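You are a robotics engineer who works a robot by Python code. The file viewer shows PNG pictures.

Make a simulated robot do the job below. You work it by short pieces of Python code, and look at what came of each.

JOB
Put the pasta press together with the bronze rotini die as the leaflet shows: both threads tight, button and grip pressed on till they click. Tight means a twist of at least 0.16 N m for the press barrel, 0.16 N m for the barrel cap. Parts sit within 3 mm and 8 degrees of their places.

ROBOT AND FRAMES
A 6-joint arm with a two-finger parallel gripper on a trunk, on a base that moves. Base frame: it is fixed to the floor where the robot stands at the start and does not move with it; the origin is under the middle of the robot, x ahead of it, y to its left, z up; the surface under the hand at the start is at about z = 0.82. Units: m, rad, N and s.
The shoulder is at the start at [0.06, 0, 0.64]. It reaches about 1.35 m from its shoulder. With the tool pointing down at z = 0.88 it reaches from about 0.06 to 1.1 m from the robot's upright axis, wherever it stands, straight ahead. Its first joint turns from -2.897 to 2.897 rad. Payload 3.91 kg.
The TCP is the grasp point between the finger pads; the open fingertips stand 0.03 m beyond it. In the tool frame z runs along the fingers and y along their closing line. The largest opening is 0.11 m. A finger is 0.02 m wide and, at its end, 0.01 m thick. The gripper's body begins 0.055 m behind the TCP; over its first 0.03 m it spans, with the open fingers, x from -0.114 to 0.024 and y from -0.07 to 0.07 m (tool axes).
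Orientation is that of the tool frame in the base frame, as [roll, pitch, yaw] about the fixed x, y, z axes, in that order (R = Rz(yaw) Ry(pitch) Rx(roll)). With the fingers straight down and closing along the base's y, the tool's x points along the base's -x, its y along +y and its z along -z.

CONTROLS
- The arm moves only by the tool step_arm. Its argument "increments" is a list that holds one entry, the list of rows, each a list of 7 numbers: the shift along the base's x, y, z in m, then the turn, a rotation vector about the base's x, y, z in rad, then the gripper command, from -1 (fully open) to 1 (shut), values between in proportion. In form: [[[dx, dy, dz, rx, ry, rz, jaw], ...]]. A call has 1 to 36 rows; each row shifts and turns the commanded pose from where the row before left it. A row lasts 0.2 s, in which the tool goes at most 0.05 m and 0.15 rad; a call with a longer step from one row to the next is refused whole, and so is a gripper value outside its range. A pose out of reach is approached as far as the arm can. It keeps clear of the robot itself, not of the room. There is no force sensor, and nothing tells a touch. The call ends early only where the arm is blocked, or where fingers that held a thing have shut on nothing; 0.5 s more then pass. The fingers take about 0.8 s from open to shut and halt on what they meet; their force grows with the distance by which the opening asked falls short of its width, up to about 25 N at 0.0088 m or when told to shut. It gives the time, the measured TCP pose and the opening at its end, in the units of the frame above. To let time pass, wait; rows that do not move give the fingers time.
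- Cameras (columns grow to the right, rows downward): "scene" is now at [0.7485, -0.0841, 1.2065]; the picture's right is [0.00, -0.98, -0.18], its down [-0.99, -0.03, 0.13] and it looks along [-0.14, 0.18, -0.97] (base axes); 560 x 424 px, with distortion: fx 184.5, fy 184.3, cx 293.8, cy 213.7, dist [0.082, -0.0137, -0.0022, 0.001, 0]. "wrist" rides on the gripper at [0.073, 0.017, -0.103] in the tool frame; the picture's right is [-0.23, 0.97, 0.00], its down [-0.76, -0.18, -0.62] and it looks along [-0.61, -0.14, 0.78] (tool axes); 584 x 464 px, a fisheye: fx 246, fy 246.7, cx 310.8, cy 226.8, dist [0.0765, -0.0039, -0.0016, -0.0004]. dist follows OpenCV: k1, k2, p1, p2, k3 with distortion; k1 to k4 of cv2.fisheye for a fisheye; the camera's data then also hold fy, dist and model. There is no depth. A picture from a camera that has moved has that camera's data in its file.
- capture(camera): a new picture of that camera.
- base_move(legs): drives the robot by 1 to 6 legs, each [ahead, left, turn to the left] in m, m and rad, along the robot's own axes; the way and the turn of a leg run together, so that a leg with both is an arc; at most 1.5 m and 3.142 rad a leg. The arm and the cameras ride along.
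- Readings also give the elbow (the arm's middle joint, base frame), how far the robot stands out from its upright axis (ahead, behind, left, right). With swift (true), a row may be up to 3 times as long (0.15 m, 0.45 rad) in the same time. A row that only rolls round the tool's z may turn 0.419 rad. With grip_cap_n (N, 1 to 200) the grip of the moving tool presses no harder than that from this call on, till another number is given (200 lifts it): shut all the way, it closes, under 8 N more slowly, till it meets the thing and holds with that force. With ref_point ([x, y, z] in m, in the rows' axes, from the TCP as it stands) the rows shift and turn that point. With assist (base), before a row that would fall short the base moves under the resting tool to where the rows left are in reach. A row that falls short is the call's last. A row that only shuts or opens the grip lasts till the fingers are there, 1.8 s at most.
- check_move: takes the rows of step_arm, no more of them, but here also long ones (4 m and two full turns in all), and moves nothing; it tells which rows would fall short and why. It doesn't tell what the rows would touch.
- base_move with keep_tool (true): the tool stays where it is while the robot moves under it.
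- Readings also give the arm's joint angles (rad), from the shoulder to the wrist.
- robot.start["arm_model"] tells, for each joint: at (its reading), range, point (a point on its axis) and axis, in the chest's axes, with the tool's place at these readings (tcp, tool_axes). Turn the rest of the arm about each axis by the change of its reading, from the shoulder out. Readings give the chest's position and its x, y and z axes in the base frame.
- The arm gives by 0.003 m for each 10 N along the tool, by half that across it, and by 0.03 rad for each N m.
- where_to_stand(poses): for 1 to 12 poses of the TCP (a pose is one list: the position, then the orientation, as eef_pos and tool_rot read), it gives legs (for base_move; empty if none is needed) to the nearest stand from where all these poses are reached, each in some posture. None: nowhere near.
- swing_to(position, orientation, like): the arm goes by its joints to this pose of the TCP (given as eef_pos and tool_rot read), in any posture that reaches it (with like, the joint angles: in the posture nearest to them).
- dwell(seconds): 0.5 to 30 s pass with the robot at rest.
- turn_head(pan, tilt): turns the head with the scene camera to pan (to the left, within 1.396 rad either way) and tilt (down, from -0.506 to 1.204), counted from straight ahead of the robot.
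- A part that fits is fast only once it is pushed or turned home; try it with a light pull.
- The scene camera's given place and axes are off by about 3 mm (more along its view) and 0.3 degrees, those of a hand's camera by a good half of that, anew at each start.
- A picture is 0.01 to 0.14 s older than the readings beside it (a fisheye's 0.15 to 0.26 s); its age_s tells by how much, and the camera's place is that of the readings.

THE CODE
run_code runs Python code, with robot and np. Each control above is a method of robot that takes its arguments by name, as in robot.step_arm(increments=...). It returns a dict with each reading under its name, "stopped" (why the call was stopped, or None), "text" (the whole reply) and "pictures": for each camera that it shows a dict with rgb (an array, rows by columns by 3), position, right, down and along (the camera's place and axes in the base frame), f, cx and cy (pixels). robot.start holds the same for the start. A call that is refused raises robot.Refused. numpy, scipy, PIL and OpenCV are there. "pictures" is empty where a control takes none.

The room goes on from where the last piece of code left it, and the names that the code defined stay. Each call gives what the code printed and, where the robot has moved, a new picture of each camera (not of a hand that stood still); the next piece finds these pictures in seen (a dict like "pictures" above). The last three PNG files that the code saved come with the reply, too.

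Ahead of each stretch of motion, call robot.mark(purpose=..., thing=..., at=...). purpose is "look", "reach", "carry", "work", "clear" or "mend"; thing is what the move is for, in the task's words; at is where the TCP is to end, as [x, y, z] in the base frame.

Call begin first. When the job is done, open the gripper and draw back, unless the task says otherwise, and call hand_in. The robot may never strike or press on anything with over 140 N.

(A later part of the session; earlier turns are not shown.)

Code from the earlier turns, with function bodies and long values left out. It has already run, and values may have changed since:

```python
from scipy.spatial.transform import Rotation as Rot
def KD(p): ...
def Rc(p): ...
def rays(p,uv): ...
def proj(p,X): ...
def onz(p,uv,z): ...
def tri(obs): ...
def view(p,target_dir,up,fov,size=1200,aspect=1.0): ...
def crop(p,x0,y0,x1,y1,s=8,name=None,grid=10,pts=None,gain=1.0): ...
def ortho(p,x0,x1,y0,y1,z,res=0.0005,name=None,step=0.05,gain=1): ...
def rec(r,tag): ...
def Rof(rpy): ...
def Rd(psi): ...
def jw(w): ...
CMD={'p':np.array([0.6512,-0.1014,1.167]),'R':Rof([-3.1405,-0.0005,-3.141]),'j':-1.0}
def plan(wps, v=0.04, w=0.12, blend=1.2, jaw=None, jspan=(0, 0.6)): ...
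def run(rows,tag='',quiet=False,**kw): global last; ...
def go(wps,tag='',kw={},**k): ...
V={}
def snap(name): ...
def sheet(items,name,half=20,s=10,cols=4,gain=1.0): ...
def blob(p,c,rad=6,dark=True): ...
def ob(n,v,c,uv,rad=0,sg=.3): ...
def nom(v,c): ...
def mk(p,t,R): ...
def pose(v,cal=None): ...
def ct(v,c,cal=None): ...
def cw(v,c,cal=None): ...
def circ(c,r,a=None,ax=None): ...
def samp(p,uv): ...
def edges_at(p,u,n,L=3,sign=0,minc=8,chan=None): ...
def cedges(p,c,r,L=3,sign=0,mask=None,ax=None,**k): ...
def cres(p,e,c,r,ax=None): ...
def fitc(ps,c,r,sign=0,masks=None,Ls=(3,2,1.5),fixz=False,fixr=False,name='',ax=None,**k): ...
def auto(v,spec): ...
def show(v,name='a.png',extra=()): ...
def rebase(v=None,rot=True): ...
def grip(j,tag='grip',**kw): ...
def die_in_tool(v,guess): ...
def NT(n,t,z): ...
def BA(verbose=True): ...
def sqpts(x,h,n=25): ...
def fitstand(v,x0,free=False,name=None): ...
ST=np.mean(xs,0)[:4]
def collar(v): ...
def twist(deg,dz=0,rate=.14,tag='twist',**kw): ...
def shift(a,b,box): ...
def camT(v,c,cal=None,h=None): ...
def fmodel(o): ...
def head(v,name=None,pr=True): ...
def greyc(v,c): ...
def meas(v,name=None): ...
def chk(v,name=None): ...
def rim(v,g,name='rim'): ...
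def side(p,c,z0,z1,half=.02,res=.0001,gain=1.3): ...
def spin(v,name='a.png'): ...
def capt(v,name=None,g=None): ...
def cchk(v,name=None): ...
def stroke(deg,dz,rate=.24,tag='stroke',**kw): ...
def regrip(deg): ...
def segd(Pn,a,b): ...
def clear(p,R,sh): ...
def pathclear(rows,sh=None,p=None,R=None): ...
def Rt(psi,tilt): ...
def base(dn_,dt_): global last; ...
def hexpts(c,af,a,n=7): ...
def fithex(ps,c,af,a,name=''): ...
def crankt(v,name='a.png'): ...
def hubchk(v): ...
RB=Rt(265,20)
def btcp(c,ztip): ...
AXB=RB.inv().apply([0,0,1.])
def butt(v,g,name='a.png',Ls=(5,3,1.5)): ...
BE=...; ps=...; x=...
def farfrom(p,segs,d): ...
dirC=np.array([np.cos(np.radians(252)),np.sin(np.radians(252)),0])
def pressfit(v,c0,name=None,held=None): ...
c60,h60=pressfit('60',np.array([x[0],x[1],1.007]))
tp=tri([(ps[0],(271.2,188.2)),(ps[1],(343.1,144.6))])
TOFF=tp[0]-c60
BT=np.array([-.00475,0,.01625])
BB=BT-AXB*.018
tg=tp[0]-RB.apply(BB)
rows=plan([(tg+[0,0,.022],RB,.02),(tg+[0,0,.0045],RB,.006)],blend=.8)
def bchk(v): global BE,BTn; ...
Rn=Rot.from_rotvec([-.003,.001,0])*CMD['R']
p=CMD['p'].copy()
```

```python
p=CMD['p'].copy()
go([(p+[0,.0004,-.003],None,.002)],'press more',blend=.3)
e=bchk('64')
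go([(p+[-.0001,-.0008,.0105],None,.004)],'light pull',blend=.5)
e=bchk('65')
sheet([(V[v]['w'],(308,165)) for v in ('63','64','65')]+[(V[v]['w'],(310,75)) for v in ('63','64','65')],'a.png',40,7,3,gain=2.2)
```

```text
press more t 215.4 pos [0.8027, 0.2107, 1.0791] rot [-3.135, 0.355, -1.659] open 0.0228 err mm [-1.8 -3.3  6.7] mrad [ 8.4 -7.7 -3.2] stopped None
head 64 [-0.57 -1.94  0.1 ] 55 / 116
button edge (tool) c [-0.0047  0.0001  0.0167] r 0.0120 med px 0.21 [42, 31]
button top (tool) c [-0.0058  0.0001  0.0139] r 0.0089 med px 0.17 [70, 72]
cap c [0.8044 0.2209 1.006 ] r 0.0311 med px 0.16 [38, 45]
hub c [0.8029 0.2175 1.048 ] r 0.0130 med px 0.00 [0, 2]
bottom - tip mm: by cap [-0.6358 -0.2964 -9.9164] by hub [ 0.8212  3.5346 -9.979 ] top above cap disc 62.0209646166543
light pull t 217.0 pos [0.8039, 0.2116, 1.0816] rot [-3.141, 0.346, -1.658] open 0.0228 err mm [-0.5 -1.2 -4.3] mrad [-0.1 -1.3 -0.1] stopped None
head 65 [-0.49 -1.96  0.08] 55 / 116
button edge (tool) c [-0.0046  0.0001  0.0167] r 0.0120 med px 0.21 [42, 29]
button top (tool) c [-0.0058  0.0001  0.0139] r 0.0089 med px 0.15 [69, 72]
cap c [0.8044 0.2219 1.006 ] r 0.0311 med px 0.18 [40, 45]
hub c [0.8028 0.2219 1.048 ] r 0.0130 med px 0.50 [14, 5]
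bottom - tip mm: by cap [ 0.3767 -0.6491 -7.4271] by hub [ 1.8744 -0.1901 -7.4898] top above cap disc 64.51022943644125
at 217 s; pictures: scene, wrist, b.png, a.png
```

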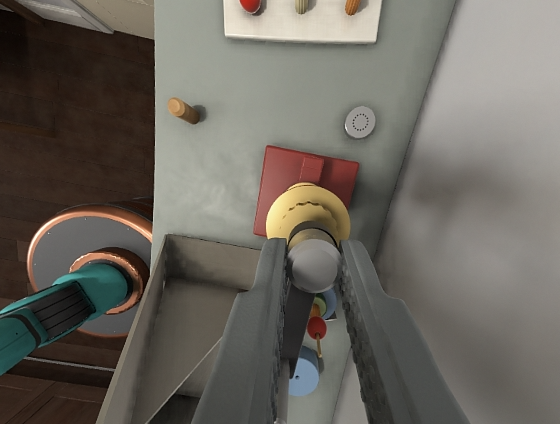

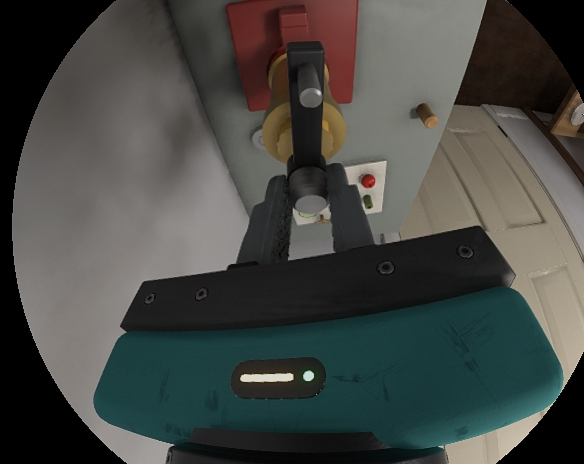

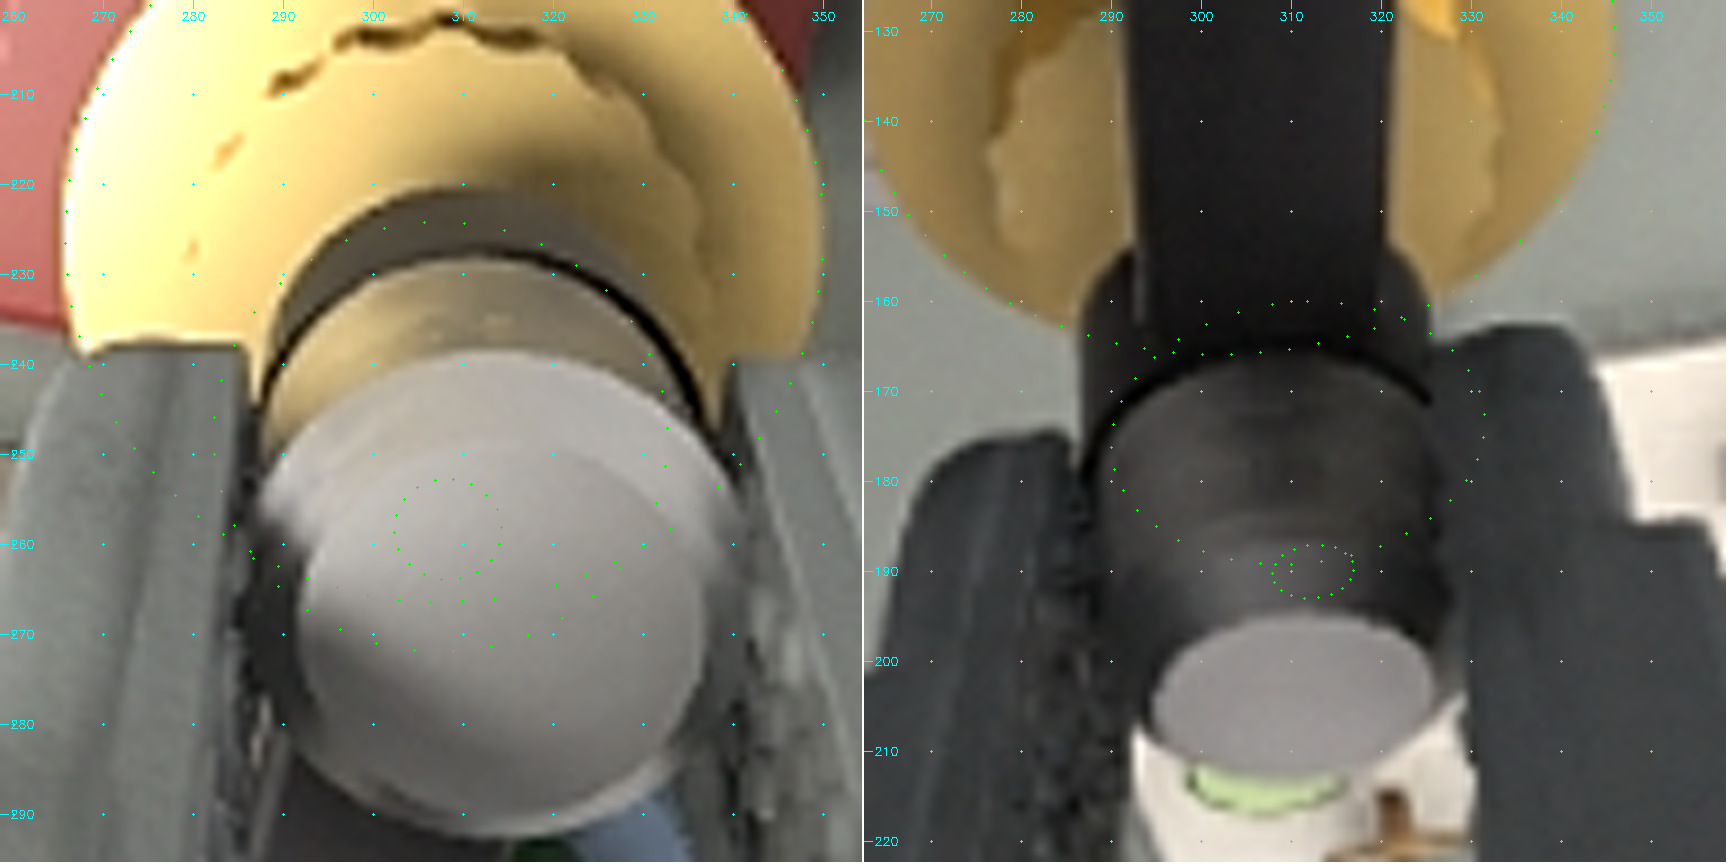

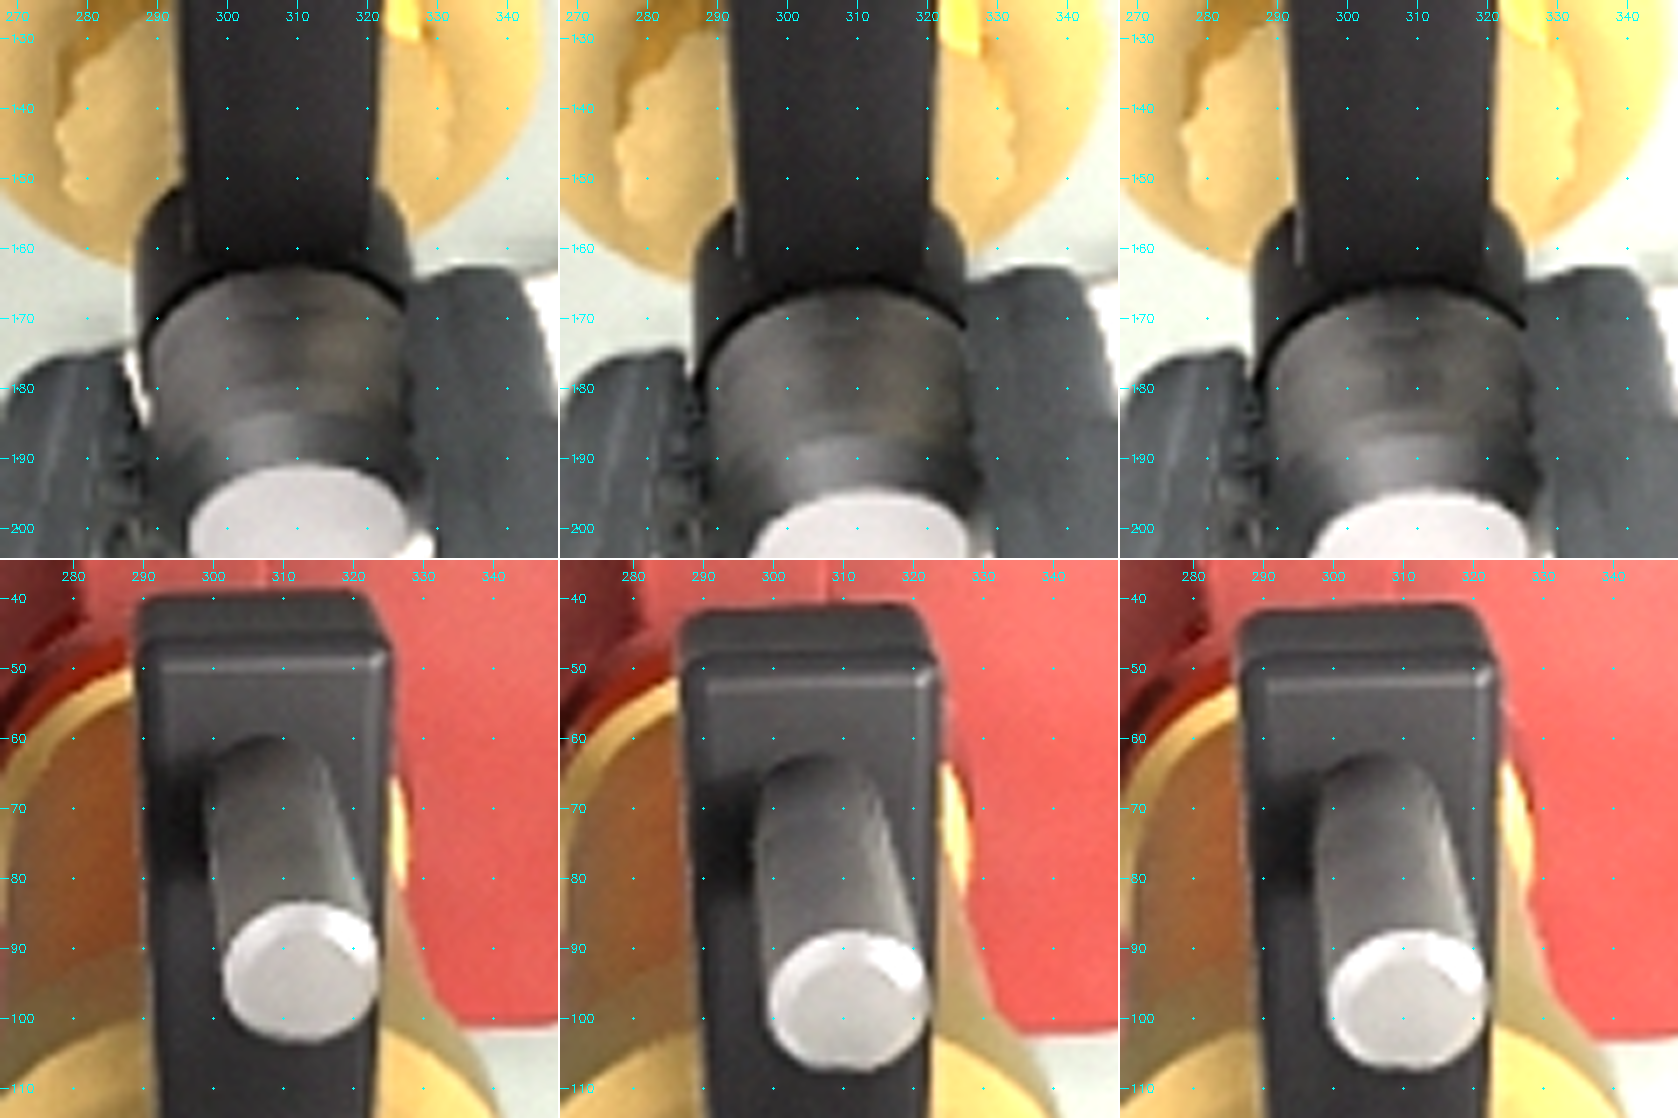

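```python
p=CMD['p'].copy()
go([(p+[0,0,-.0045],None,.003)],'set down',blend=.3)
robot.mark(purpose='clear',thing='button',at=[0.79,0.24,1.14])
grip(jw(.042),'release')
rebase()
rows=plan([(CMD['p']+[0,-.002,.03],RB,.025),((.785,.245,1.145),Rd(255),.035)],blend=.8);pathclear(rows)
run(rows,'up')
snap('66');head('66');x=fitstand('66',ST)
ps=[cw('35','s'),cw('35','w'),cw('30','w'),cw('29','w')]
g0=tri([(ps[0],(85,278)),(ps[1],(477,143))])[0];print(g0)
c,r,it=fitc(ps[:2],g0-[0,0,.003],.011,name='grip edge',minc=2,Ls=(4,3,2));GR=c
sheet([(p,proj(p,c-[0,0,.015])[0],proj(p,np.r_[circ(c,r)[::2],circ(c+[0,0,.003],r-.003)[::2],circ((c[0],c[1],.8203),r)[::2]])) for p in ps[:2]],'a.png',70,6,2)
```

```text
set down t 218.5 pos [0.8051, 0.2123, 1.0804] rot [-3.141, 0.347, -1.658] open 0.0228 err mm [ 0.7 -0.5 -1. ] mrad [ 0.9 -1.4 -0.1] stopped None
release t 219.1 pos [0.8042, 0.2115, 1.0795] rot [-3.141, 0.346, -1.658] open 0.0419 err mm [-0.2 -1.3 -1.9] mrad [-0.1 -1.3 -0.1] stopped None
clear mm {'fore': 116, 'upper': 254, 'wrist': 96, 'body': 62, 'head': 119, 'cam': 58, 'fing': 79, 'wall': 72}
up t 221.0 pos [0.7872, 0.2445, 1.1439] rot [3.138, 0.006, -1.834] open 0.0419 err mm [ 2.2 -0.5 -1.1] mrad [ 6.7  1.9 -1.4] stopped None
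head 66 [-0.52 -1.34  0.12] 74 / 116
stand 66 [0.8048 0.2216 0.8402] yaw -15.15 [0.0738 0.0741] med 0.28 [array([18, 25, 25,  7]), array([12, 25, 10, 19])]
[0.6394 0.3641 0.8593]
grip edge c [0.6396 0.3628 0.8577] r 0.0114 med px 0.42 [64, 72]
at 221 s; pictures: scene, wrist, a.png
```

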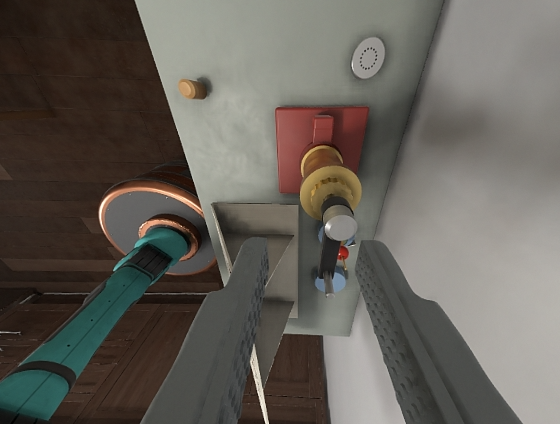

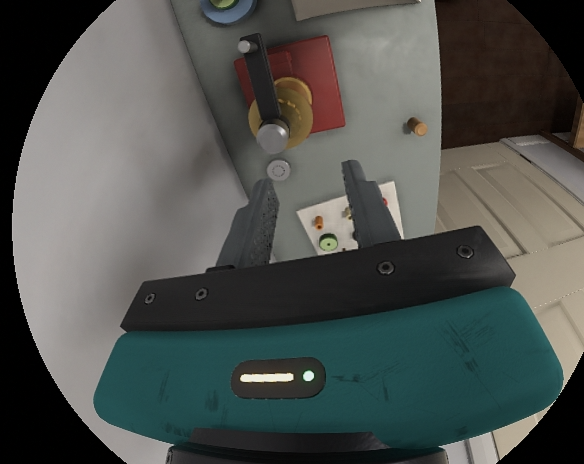

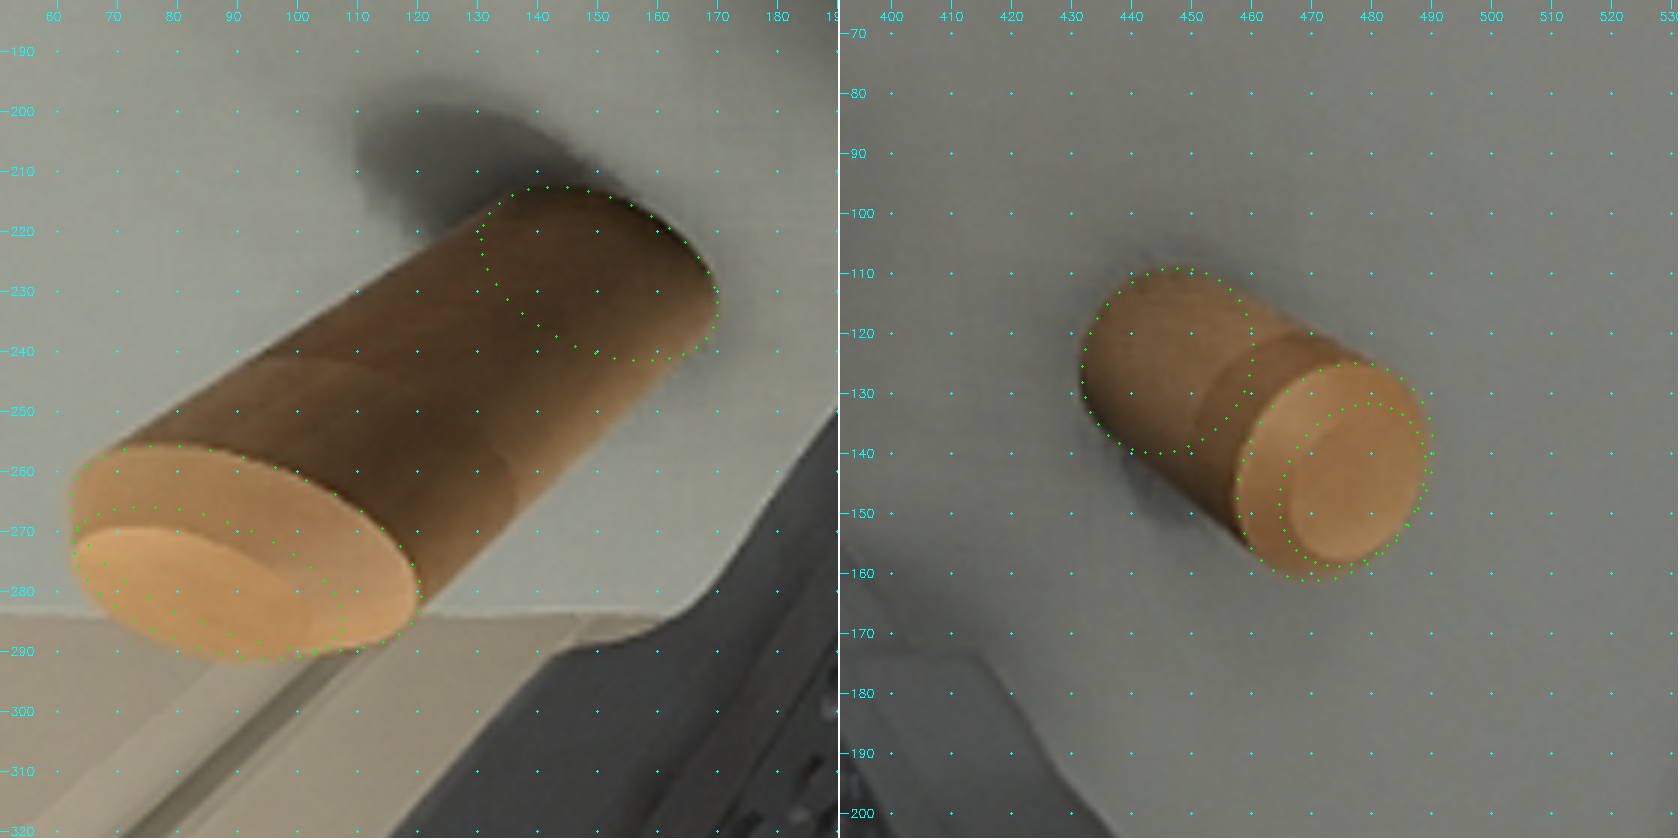

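```python
rebase()
rows=plan([((.65,.355,1.09),Rd(255)),((.6392,.3630,.98),Rd(255)),((.6392,.3630,.90),Rd(255),.025)],blend=1.1,jaw=jw(.042));m=pathclear(rows)
print(robot.check_move(increments=[rows])['text'])
if m>.012:
    robot.mark(purpose='reach',thing='grip',at=[0.6392,0.363,0.861])
    run(rows,'over grip')
    snap('67');head('67');ps=[cw('67','s'),cw('67','w')]
    c,r,it=fitc(ps,GR,.011,name='grip edge',sign=-1,chan=(1,0,-.5),minc=2,Ls=(6,4,2));G67=c
    sheet([(p,proj(p,c-[0,0,.01])[0],proj(p,np.r_[circ(c,r)[::2],circ(c+[0,0,.004],.007)[::2],circ(c-[0,0,.037],r)[::2]])) for p in ps],'a.png',40,10,2)
    print(c-pose('67')[0])
```

```text
clear mm {'fore': 162, 'upper': 255, 'wrist': 164, 'body': 146, 'head': 178, 'cam': 107, 'fing': 119, 'wall': 111}
every row is in reach
over grip t 224.3 pos [0.6372, 0.3654, 0.9002] rot [-3.138, -0.002, -1.829] open 0.0419 err mm [-2.   2.4  0.2] mrad [-2.9 -3.   3.6] stopped None
head 67 [-0.24 -1.63 -0.02] 80 / 116
grip edge c [0.6392 0.3644 0.8581] r 0.0114 med px 0.34 [69, 71]
[ 0.002  -0.001  -0.0421]
at 224 s; pictures: scene, wrist, a.png
```

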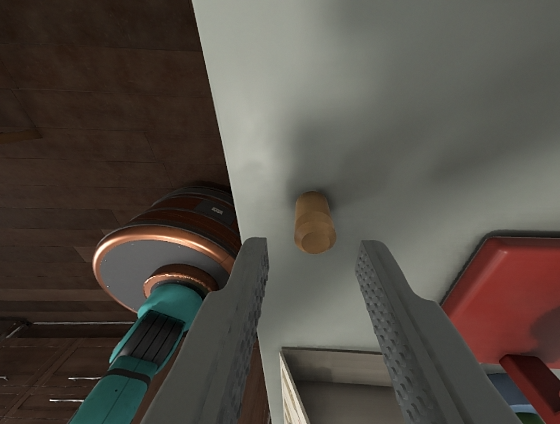

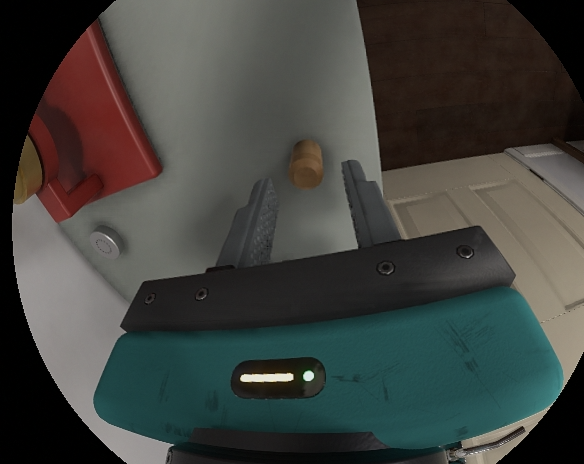

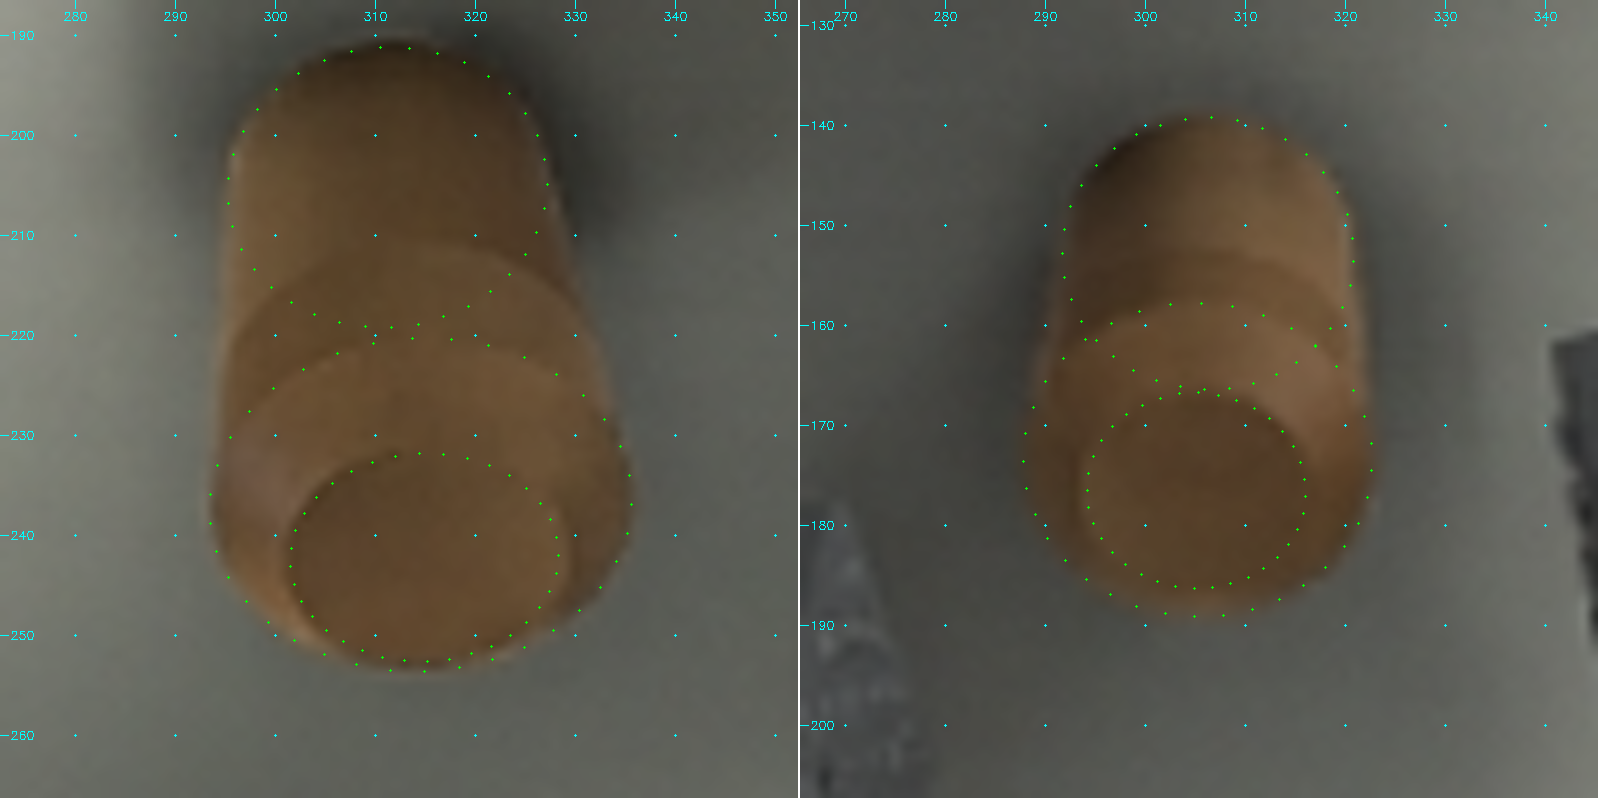

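```python
ps=[cw('66','s'),cw('66','w')]
PIN=tri([(ps[0],(329,293.5)),(ps[1],(243.5,47))]);print('pin',PIN);PIN=PIN[0]
rebase('67',rot=False);p=CMD['p'].copy();Rn=Rot.from_rotvec([.002,.002,0])*CMD['R']
go([(p+[.002,-.001,-.039],Rn,.013)],'at grip',blend=.7,jaw=jw(.036))
grip(1)
def gript(v,g=None,name='a.png'):
    snap(v);head(v);ps=[ct(v,'s'),ct(v,'w')]
    if g is None:
        best=None
        for z in np.arange(-.001,.007,.0005):
          for xx in np.arange(-.003,.0031,.0005):
            c=np.array([xx,0,z]);sc=sum(np.abs(samp(p,proj(p,circ(cc_,rr-.0004)))-samp(p,proj(p,circ(cc_,rr+.0004)))).mean(1).clip(0,12).mean() for p in ps for cc_,rr in((c,.011),(c-[0,0,.004],.007)))
            if best is None or sc>best[0]:best=(sc,c)
        g=best[1]
    c,r,it=fitc(ps,g-[0,0,.004],.007,name='grip top (tool)',minc=1,Ls=(3,2,1.5))
    b,r,it=fitc(ps,c+[0,0,.042],.011,name='grip bottom (tool)',minc=2,Ls=(2,1.5),fixr=True,masks=[lambda x,y:y<y.mean()-2]*2)
    sheet([(p,proj(p,c+[0,0,.018])[0],proj(p,np.r_[circ(c,.007)[::2],circ(c+[0,0,.004],.011)[::2],circ(b,.011)[::2]])) for p in ps],name,62,7,2,gain=1.3)
    return c,b
if .019<last['opening']<.025 and np.linalg.norm(PIN-[.784,.157,1.073])<.006:
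    rebase()
    rows=plan([((.642,.362,1.06),Rd(255)),((.70,.30,1.16),Rd(255)),((PIN[0],PIN[1],1.16),Rd(255),.03),((PIN[0],PIN[1],1.149),Rd(255),.01)],blend=1);m=pathclear(rows)
    robot.mark(purpose='carry',thing='grip',at=[float(PIN[0]),float(PIN[1]),1.09])
    if m>.012:
        run(rows,'grip over pin');GT,GB=gript('68')
        sheet([(p,proj(p,PIN)[0],proj(p,circ(PIN,.003)[::4])) for p in (cw('68','s'),cw('68','w'))],'b.png',25,16,2,gain=1.3)
```

```text
pin (array([0.7856, 0.1554, 1.0711]), [array([0.4, 0.1]), array([ 0.5, -0.2])])
at grip t 225.9 pos [0.6382, 0.3615, 0.8612] rot [-3.141, -0.006, -1.828] open 0.0347 err mm [-1.  -2.9  0. ] mrad [-7.9 -1.   4.6] stopped None
grip t 226.5 pos [0.6386, 0.3616, 0.861] rot [-3.141, -0.009, -1.828] open 0.022 err mm [-0.6 -2.8 -0.2] mrad [-10.8  -0.3   4.6] stopped None
clear mm {'fore': 153, 'upper': 267, 'wrist': 148, 'body': 113, 'head': 118, 'cam': 101, 'fing': 49, 'wall': 86}
grip over pin t 230.5 pos [0.7861, 0.156, 1.1496] rot [3.14, 0.006, -1.835] open 0.022 err mm [0.5 0.6 0.6] mrad [ 6.2 -0.  -2.4] stopped None
head 68 [ 1.42 -1.9   0.86] 70 / 116
grip top (tool) c [-0.0014 -0.0002 -0.0015] r 0.0074 med px 0.28 [72, 72]
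grip bottom (tool) c [-0.0013 -0.0002  0.0414] r 0.0110 med px 0.23 [32, 32]
at 231 s; pictures: scene, wrist, a.png, b.png
```

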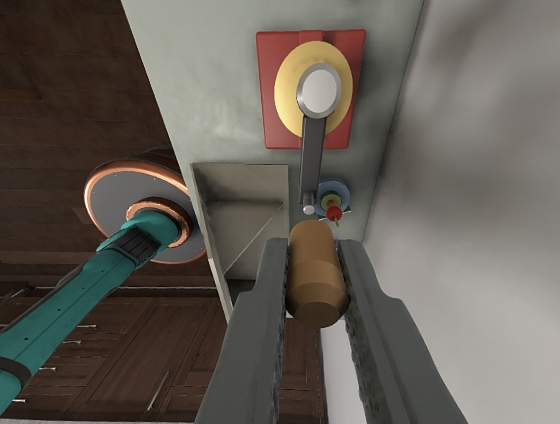

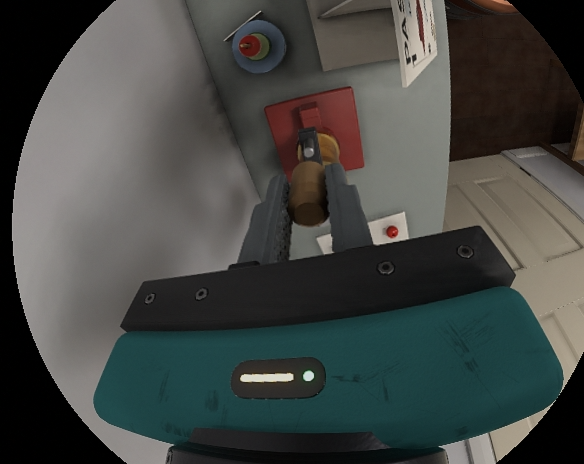

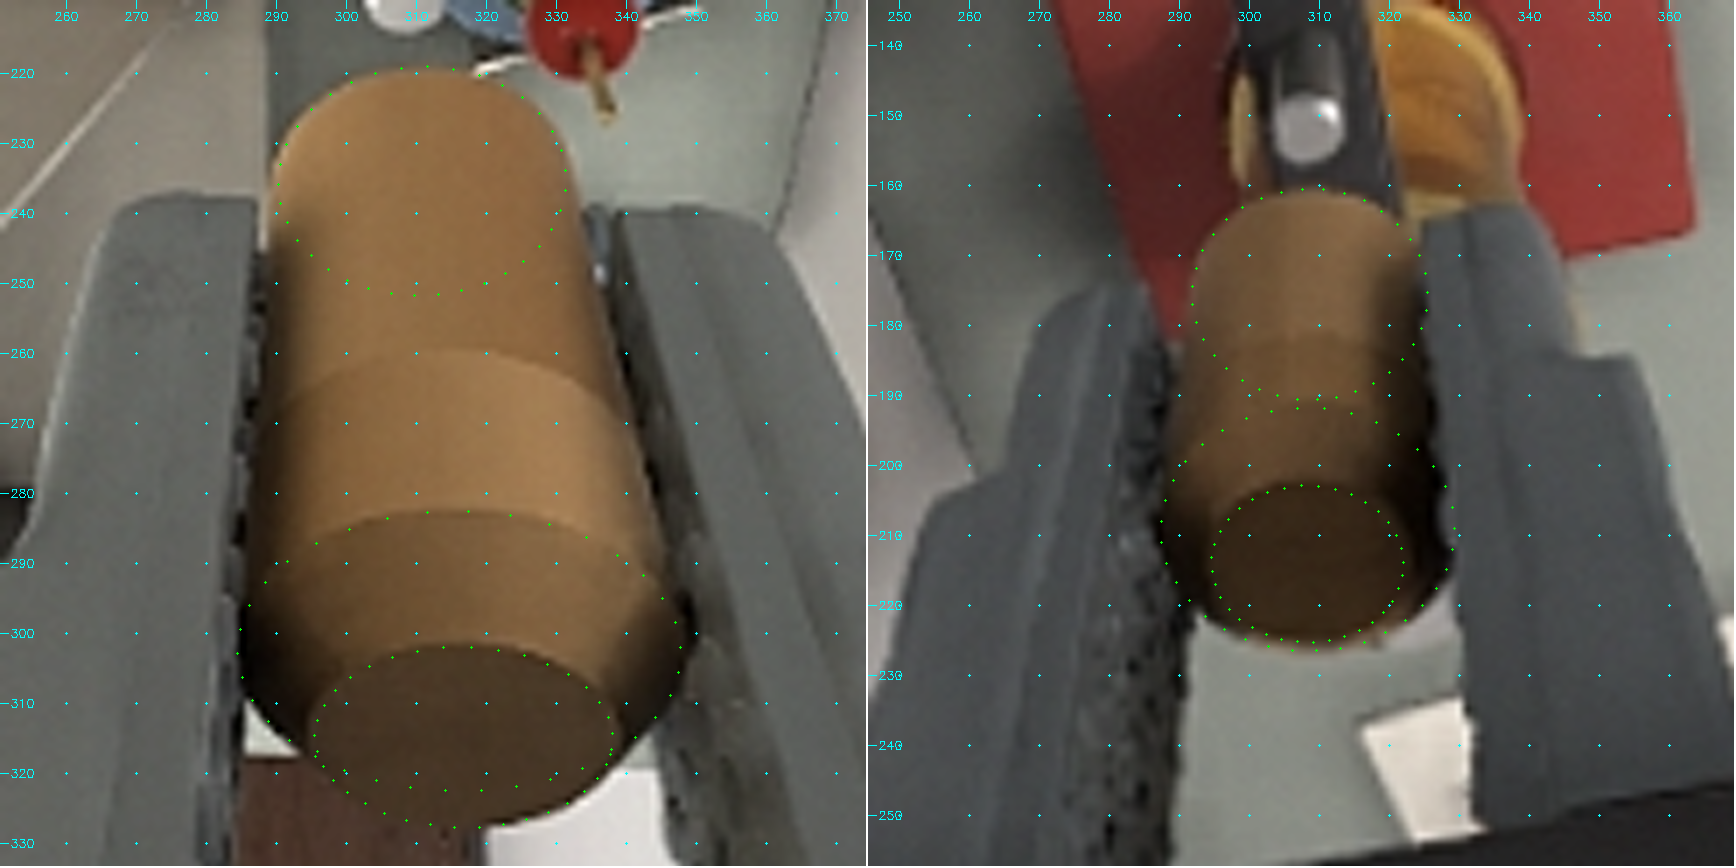

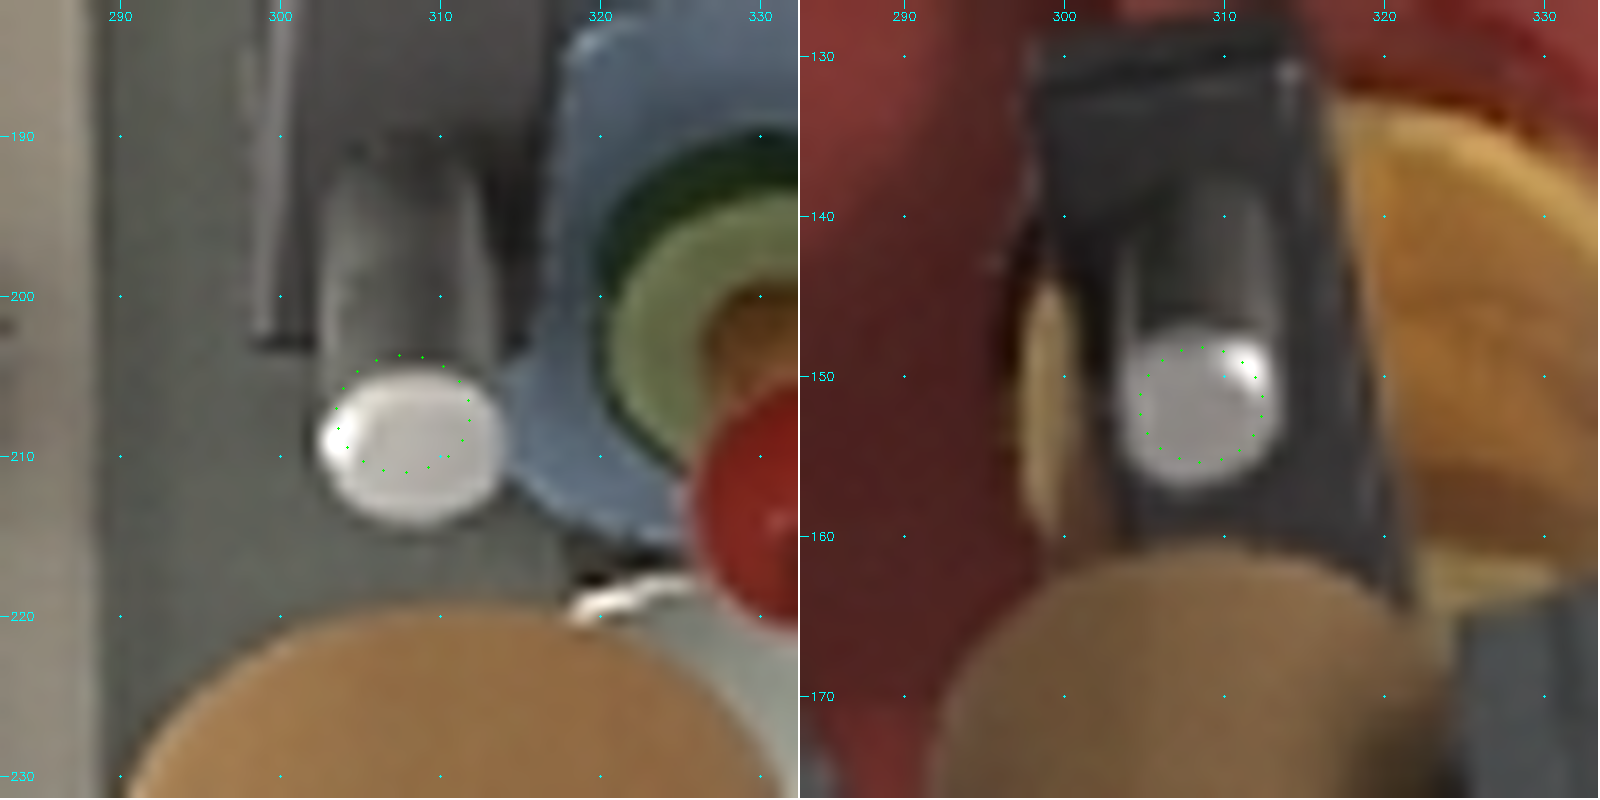

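```python
ps=[cw('68','s'),cw('68','w')];p,R=pose('68')
p0=tri([(ps[0],(308.3,209.3)),(ps[1],(308.3,151.8))])[0]
pc,r,it=fitc(ps,p0,.004,name='pin',sign=-1,minc=5,Ls=(2,1.5));PIN=pc+[0,0,.001]
def btop(v,g):
    q=cw(v,'s');c,r,i=fitc([q],g,.009,name='button top',sign=-1,minc=3,Ls=(4,3,1.5),fixr=True,fixz=True);return c,i
B68,i=btop('68',onz(ps[0],(321,92),PIN[2]-.005)[0]);POFF=PIN-B68;print(POFF,np.linalg.norm(POFF[:2]),np.degrees(np.arctan2(POFF[1],POFF[0])))
rebase('68');Rn=Rot.from_rotvec([-.004,0,0])*CMD['R'];tg=PIN-Rn.apply(GB);print(tg-p)
go([(tg+[0,0,.018],Rn,.008),(tg+[0,0,.0035],Rn,.005)],'at pin',blend=.6)
def gchk(v):
    global GT,GB
    GT,GB=gript(v,GT+[0,0,.004]);p,R=pose(v);q=cw(v,'s')
    c,r,i=fitc([q],B68-[0,0,.062],.031,name='cap',minc=3,Ls=(5,3,1.5),masks=[farfrom(q,[(B68-[0,0,.027],PIN-[0,0,.032],.012)],0)],fixz=True)
    b,r,i2=fitc([q],B68,.009,name='button',sign=-1,minc=3,Ls=(7,4,1.5),fixr=True)
    b2,_=btop(v,np.r_[b[:2],B68[2]])
    e=p+R.apply(GB)-b2-POFF;print('grip bottom - pin top mm',e*1e3,'z by button size',(e[2]-b[2]+BZ)*1e3)
    pin=b2+POFF
    sheet([(q,proj(q,pin-[0,0,.015])[0],proj(q,np.r_[circ(pin,.003)[::4],circ(pin-[0,0,.025],.004)[::3]])) for q in (q,cw(v,'w'))]+i2,'b.png',35,9,3,gain=1.6);return e
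BZ=fitc([ps[0]],B68,.009,name='button',sign=-1,minc=3,Ls=(3,1.5),fixr=True)[0][2]
e=gchk('69')
```

```text
pin c [0.7858 0.1546 1.073 ] r 0.0040 med px 0.21 [72, 72]
button top c [0.8063 0.2199 1.069 ] r 0.0090 med px 0.09 [69]
[-0.0205 -0.0652  0.005 ] 0.06838006345469223 -107.43522406670394
[-0.0008 -0.0026 -0.0342]
at pin t 232.3 pos [0.7854, 0.1546, 1.1197] rot [3.138, 0.006, -1.835] open 0.022 err mm [0.1 1.2 0.8] mrad [4.5 1.9 0. ] stopped None
button c [0.8063 0.2199 1.0687] r 0.0090 med px 0.09 [69]
head 69 [-0.73 -1.99  0.27] 78 / 116
grip top (tool) c [-0.0013  0.0001 -0.0015] r 0.0074 med px 0.28 [72, 72]
grip bottom (tool) c [-0.0013  0.0001  0.0414] r 0.0110 med px 0.29 [32, 32]
cap c [0.8047 0.2217 1.007 ] r 0.0311 med px 0.09 [60]
button c [0.8054 0.2213 1.0684] r 0.0090 med px 0.10 [70]
button top c [0.8053 0.2213 1.069 ] r 0.0090 med px 0.20 [71]
grip bottom - pin top mm [0.8216 0.1054 4.2935] z by button size 4.644584637464089
at 232 s; pictures: scene, wrist, a.png, b.png
```

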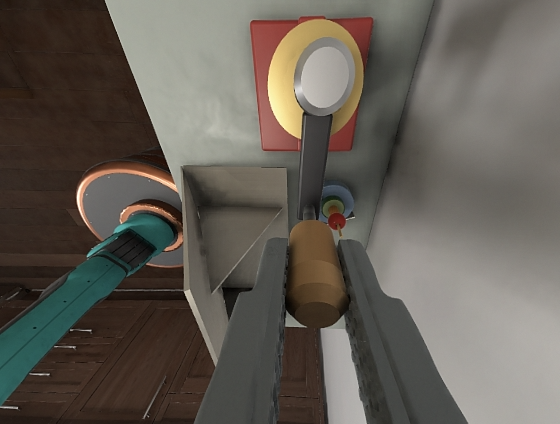

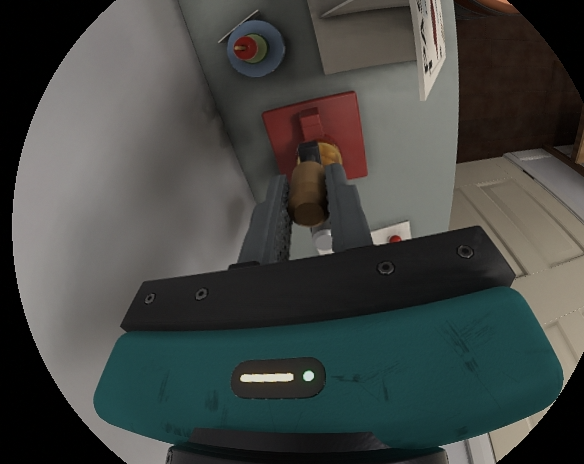

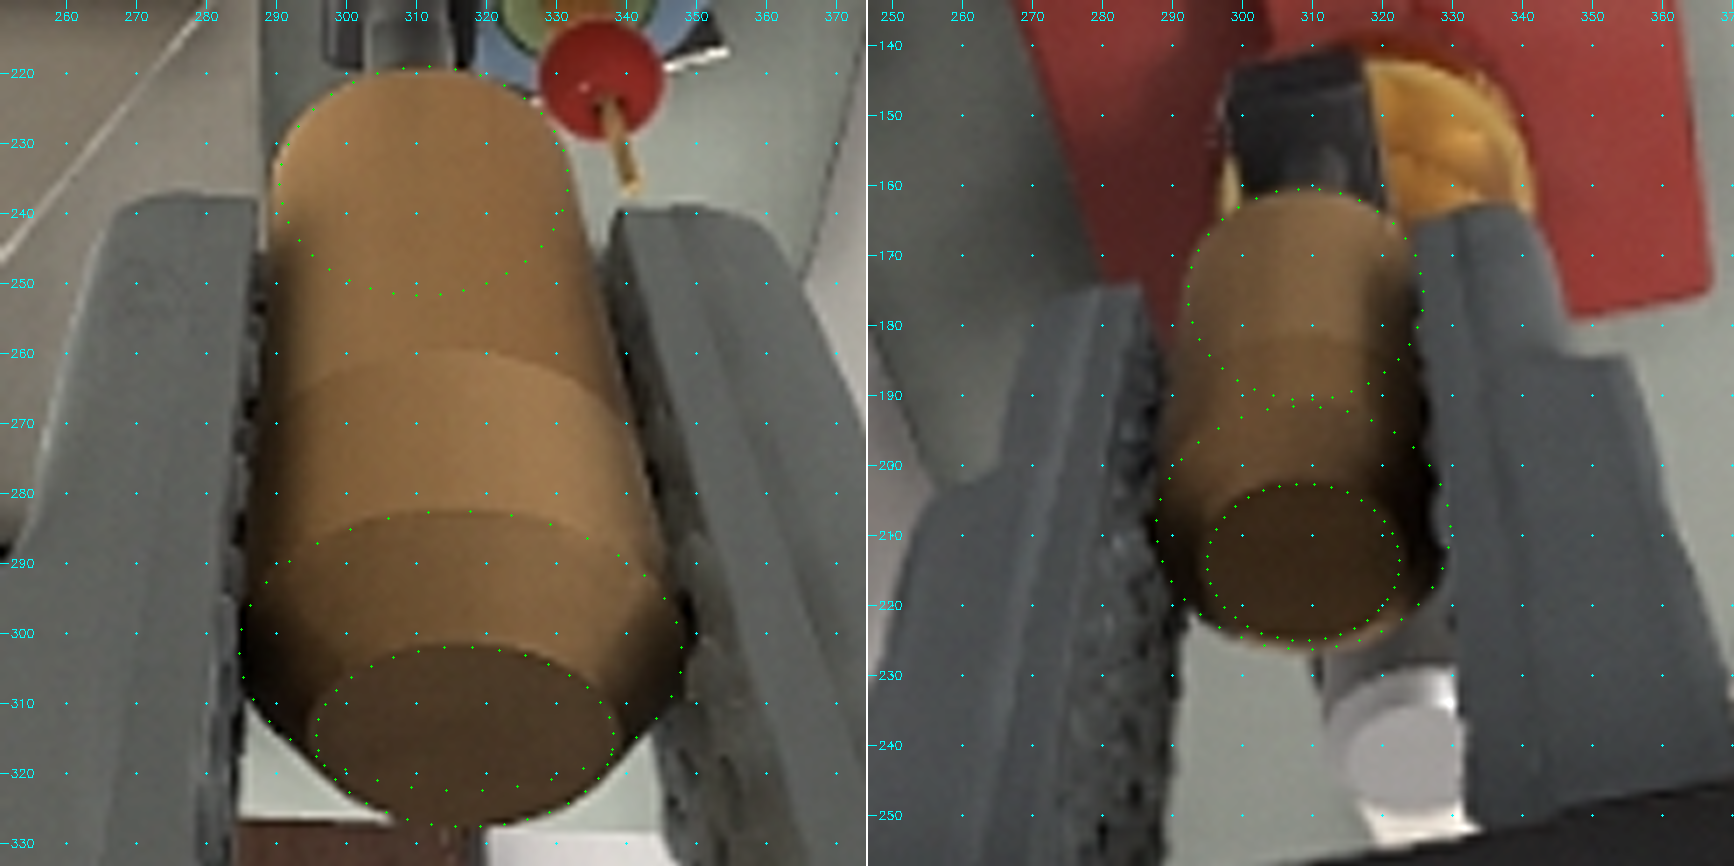

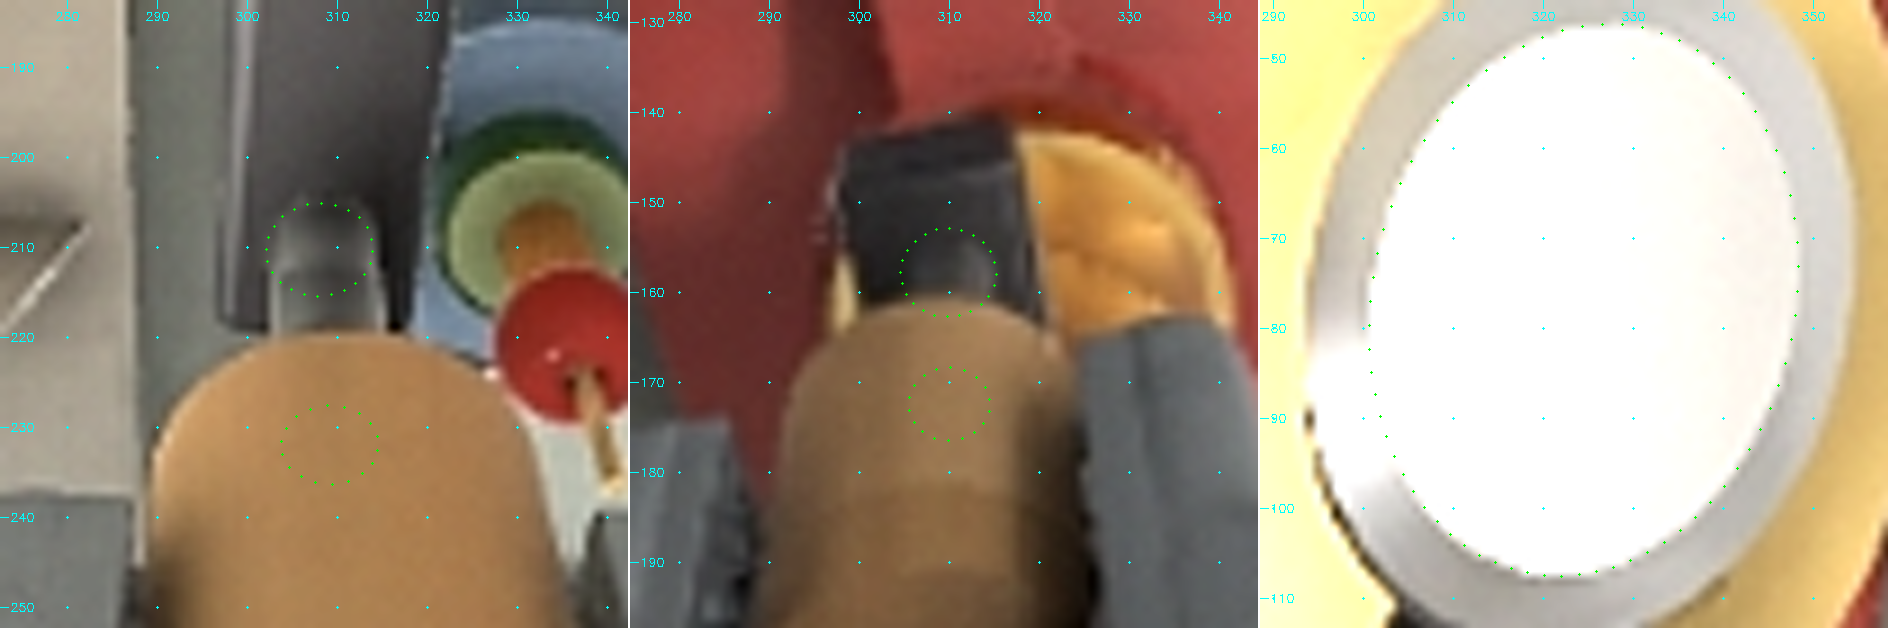

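```python
rebase('69',rot=False);p=CMD['p'].copy()
go([(p+[-.0006,0,-.002],None,.002),(p+[-.0006,0,-.0105],None,.004)],'grip enter',blend=.5)
def gz(v):
    global GT,GB
    GT,GB=gript(v,GT+[0,0,.004]);p,R=pose(v);q=cw(v,'s');x=fitstand(v,ST)
    b,r,i2=fitc([q],(.8054,.2213,1.0685),.009,name='button',minc=2,Ls=(9,5,2,1.5),fixr=True)
    e=p+R.apply(GB)-(b+[0,0,B68[2]-BZ])-POFF;print('grip bottom - pin top mm',e*1e3,'bottom z by stand',(p+R.apply(GB))[2]-x[2]+.836)
    crop(q,230,0,410,260,4,'b.png',pts=i2[0][2],grid=20);return e
e=gz('70')
if e[2]<-.004:
    go([(p+[-.0006,0,-.026],None,.005)],'grip slide',blend=.5);e=gz('71')
```

```text
grip enter t 234.2 pos [0.7841, 0.1542, 1.1073] rot [3.138, 0.006, -1.835] open 0.022 err mm [-0.7 -0.4 -1.9] mrad [4.5 1.9 0. ] stopped None
head 70 [-0.78 -1.87  0.24] 73 / 116
grip top (tool) c [-0.0013  0.0001 -0.0014] r 0.0074 med px 0.25 [72, 72]
grip bottom (tool) c [-0.0012 -0.      0.0415] r 0.0110 med px 0.24 [32, 32]
stand 70 [0.8036 0.2213 0.8352] yaw -15.03 [0.0738 0.0741] med 0.23 [array([13, 21, 15, 16]), array([18, 25,  6, 25])]
button c [0.8046 0.2207 1.0669] r 0.0090 med px 0.10 [70]
grip bottom - pin top mm [ 0.2973  0.1933 -6.4127] bottom z by stand 1.0665298597617388
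grip slide t 235.8 pos [0.7839, 0.155, 1.0942] rot [3.14, 0.008, -1.835] open 0.022 err mm [-0.9  0.4  0.5] mrad [ 5.9 -0.5  0. ] stopped None
head 71 [-0.81 -1.52  0.18] 75 / 116
grip top (tool) c [-0.0013  0.0001 -0.0015] r 0.0074 med px 0.25 [72, 72]
grip bottom (tool) c [-0.0012  0.      0.0414] r 0.0110 med px 0.21 [32, 32]
stand 71 [0.8046 0.222  0.8373] yaw -15.01 [0.0738 0.0741] med 0.31 [array([ 8, 22, 11, 15]), array([17, 25,  4, 25])]
button c [0.8051 0.2205 1.075 ] r 0.0090 med px 0.54 [57]
grip bottom - pin top mm [ -0.3628   1.2214 -27.4691] bottom z by stand 1.0515294986821553
at 236 s; pictures: scene, wrist, a.png, b.png
```

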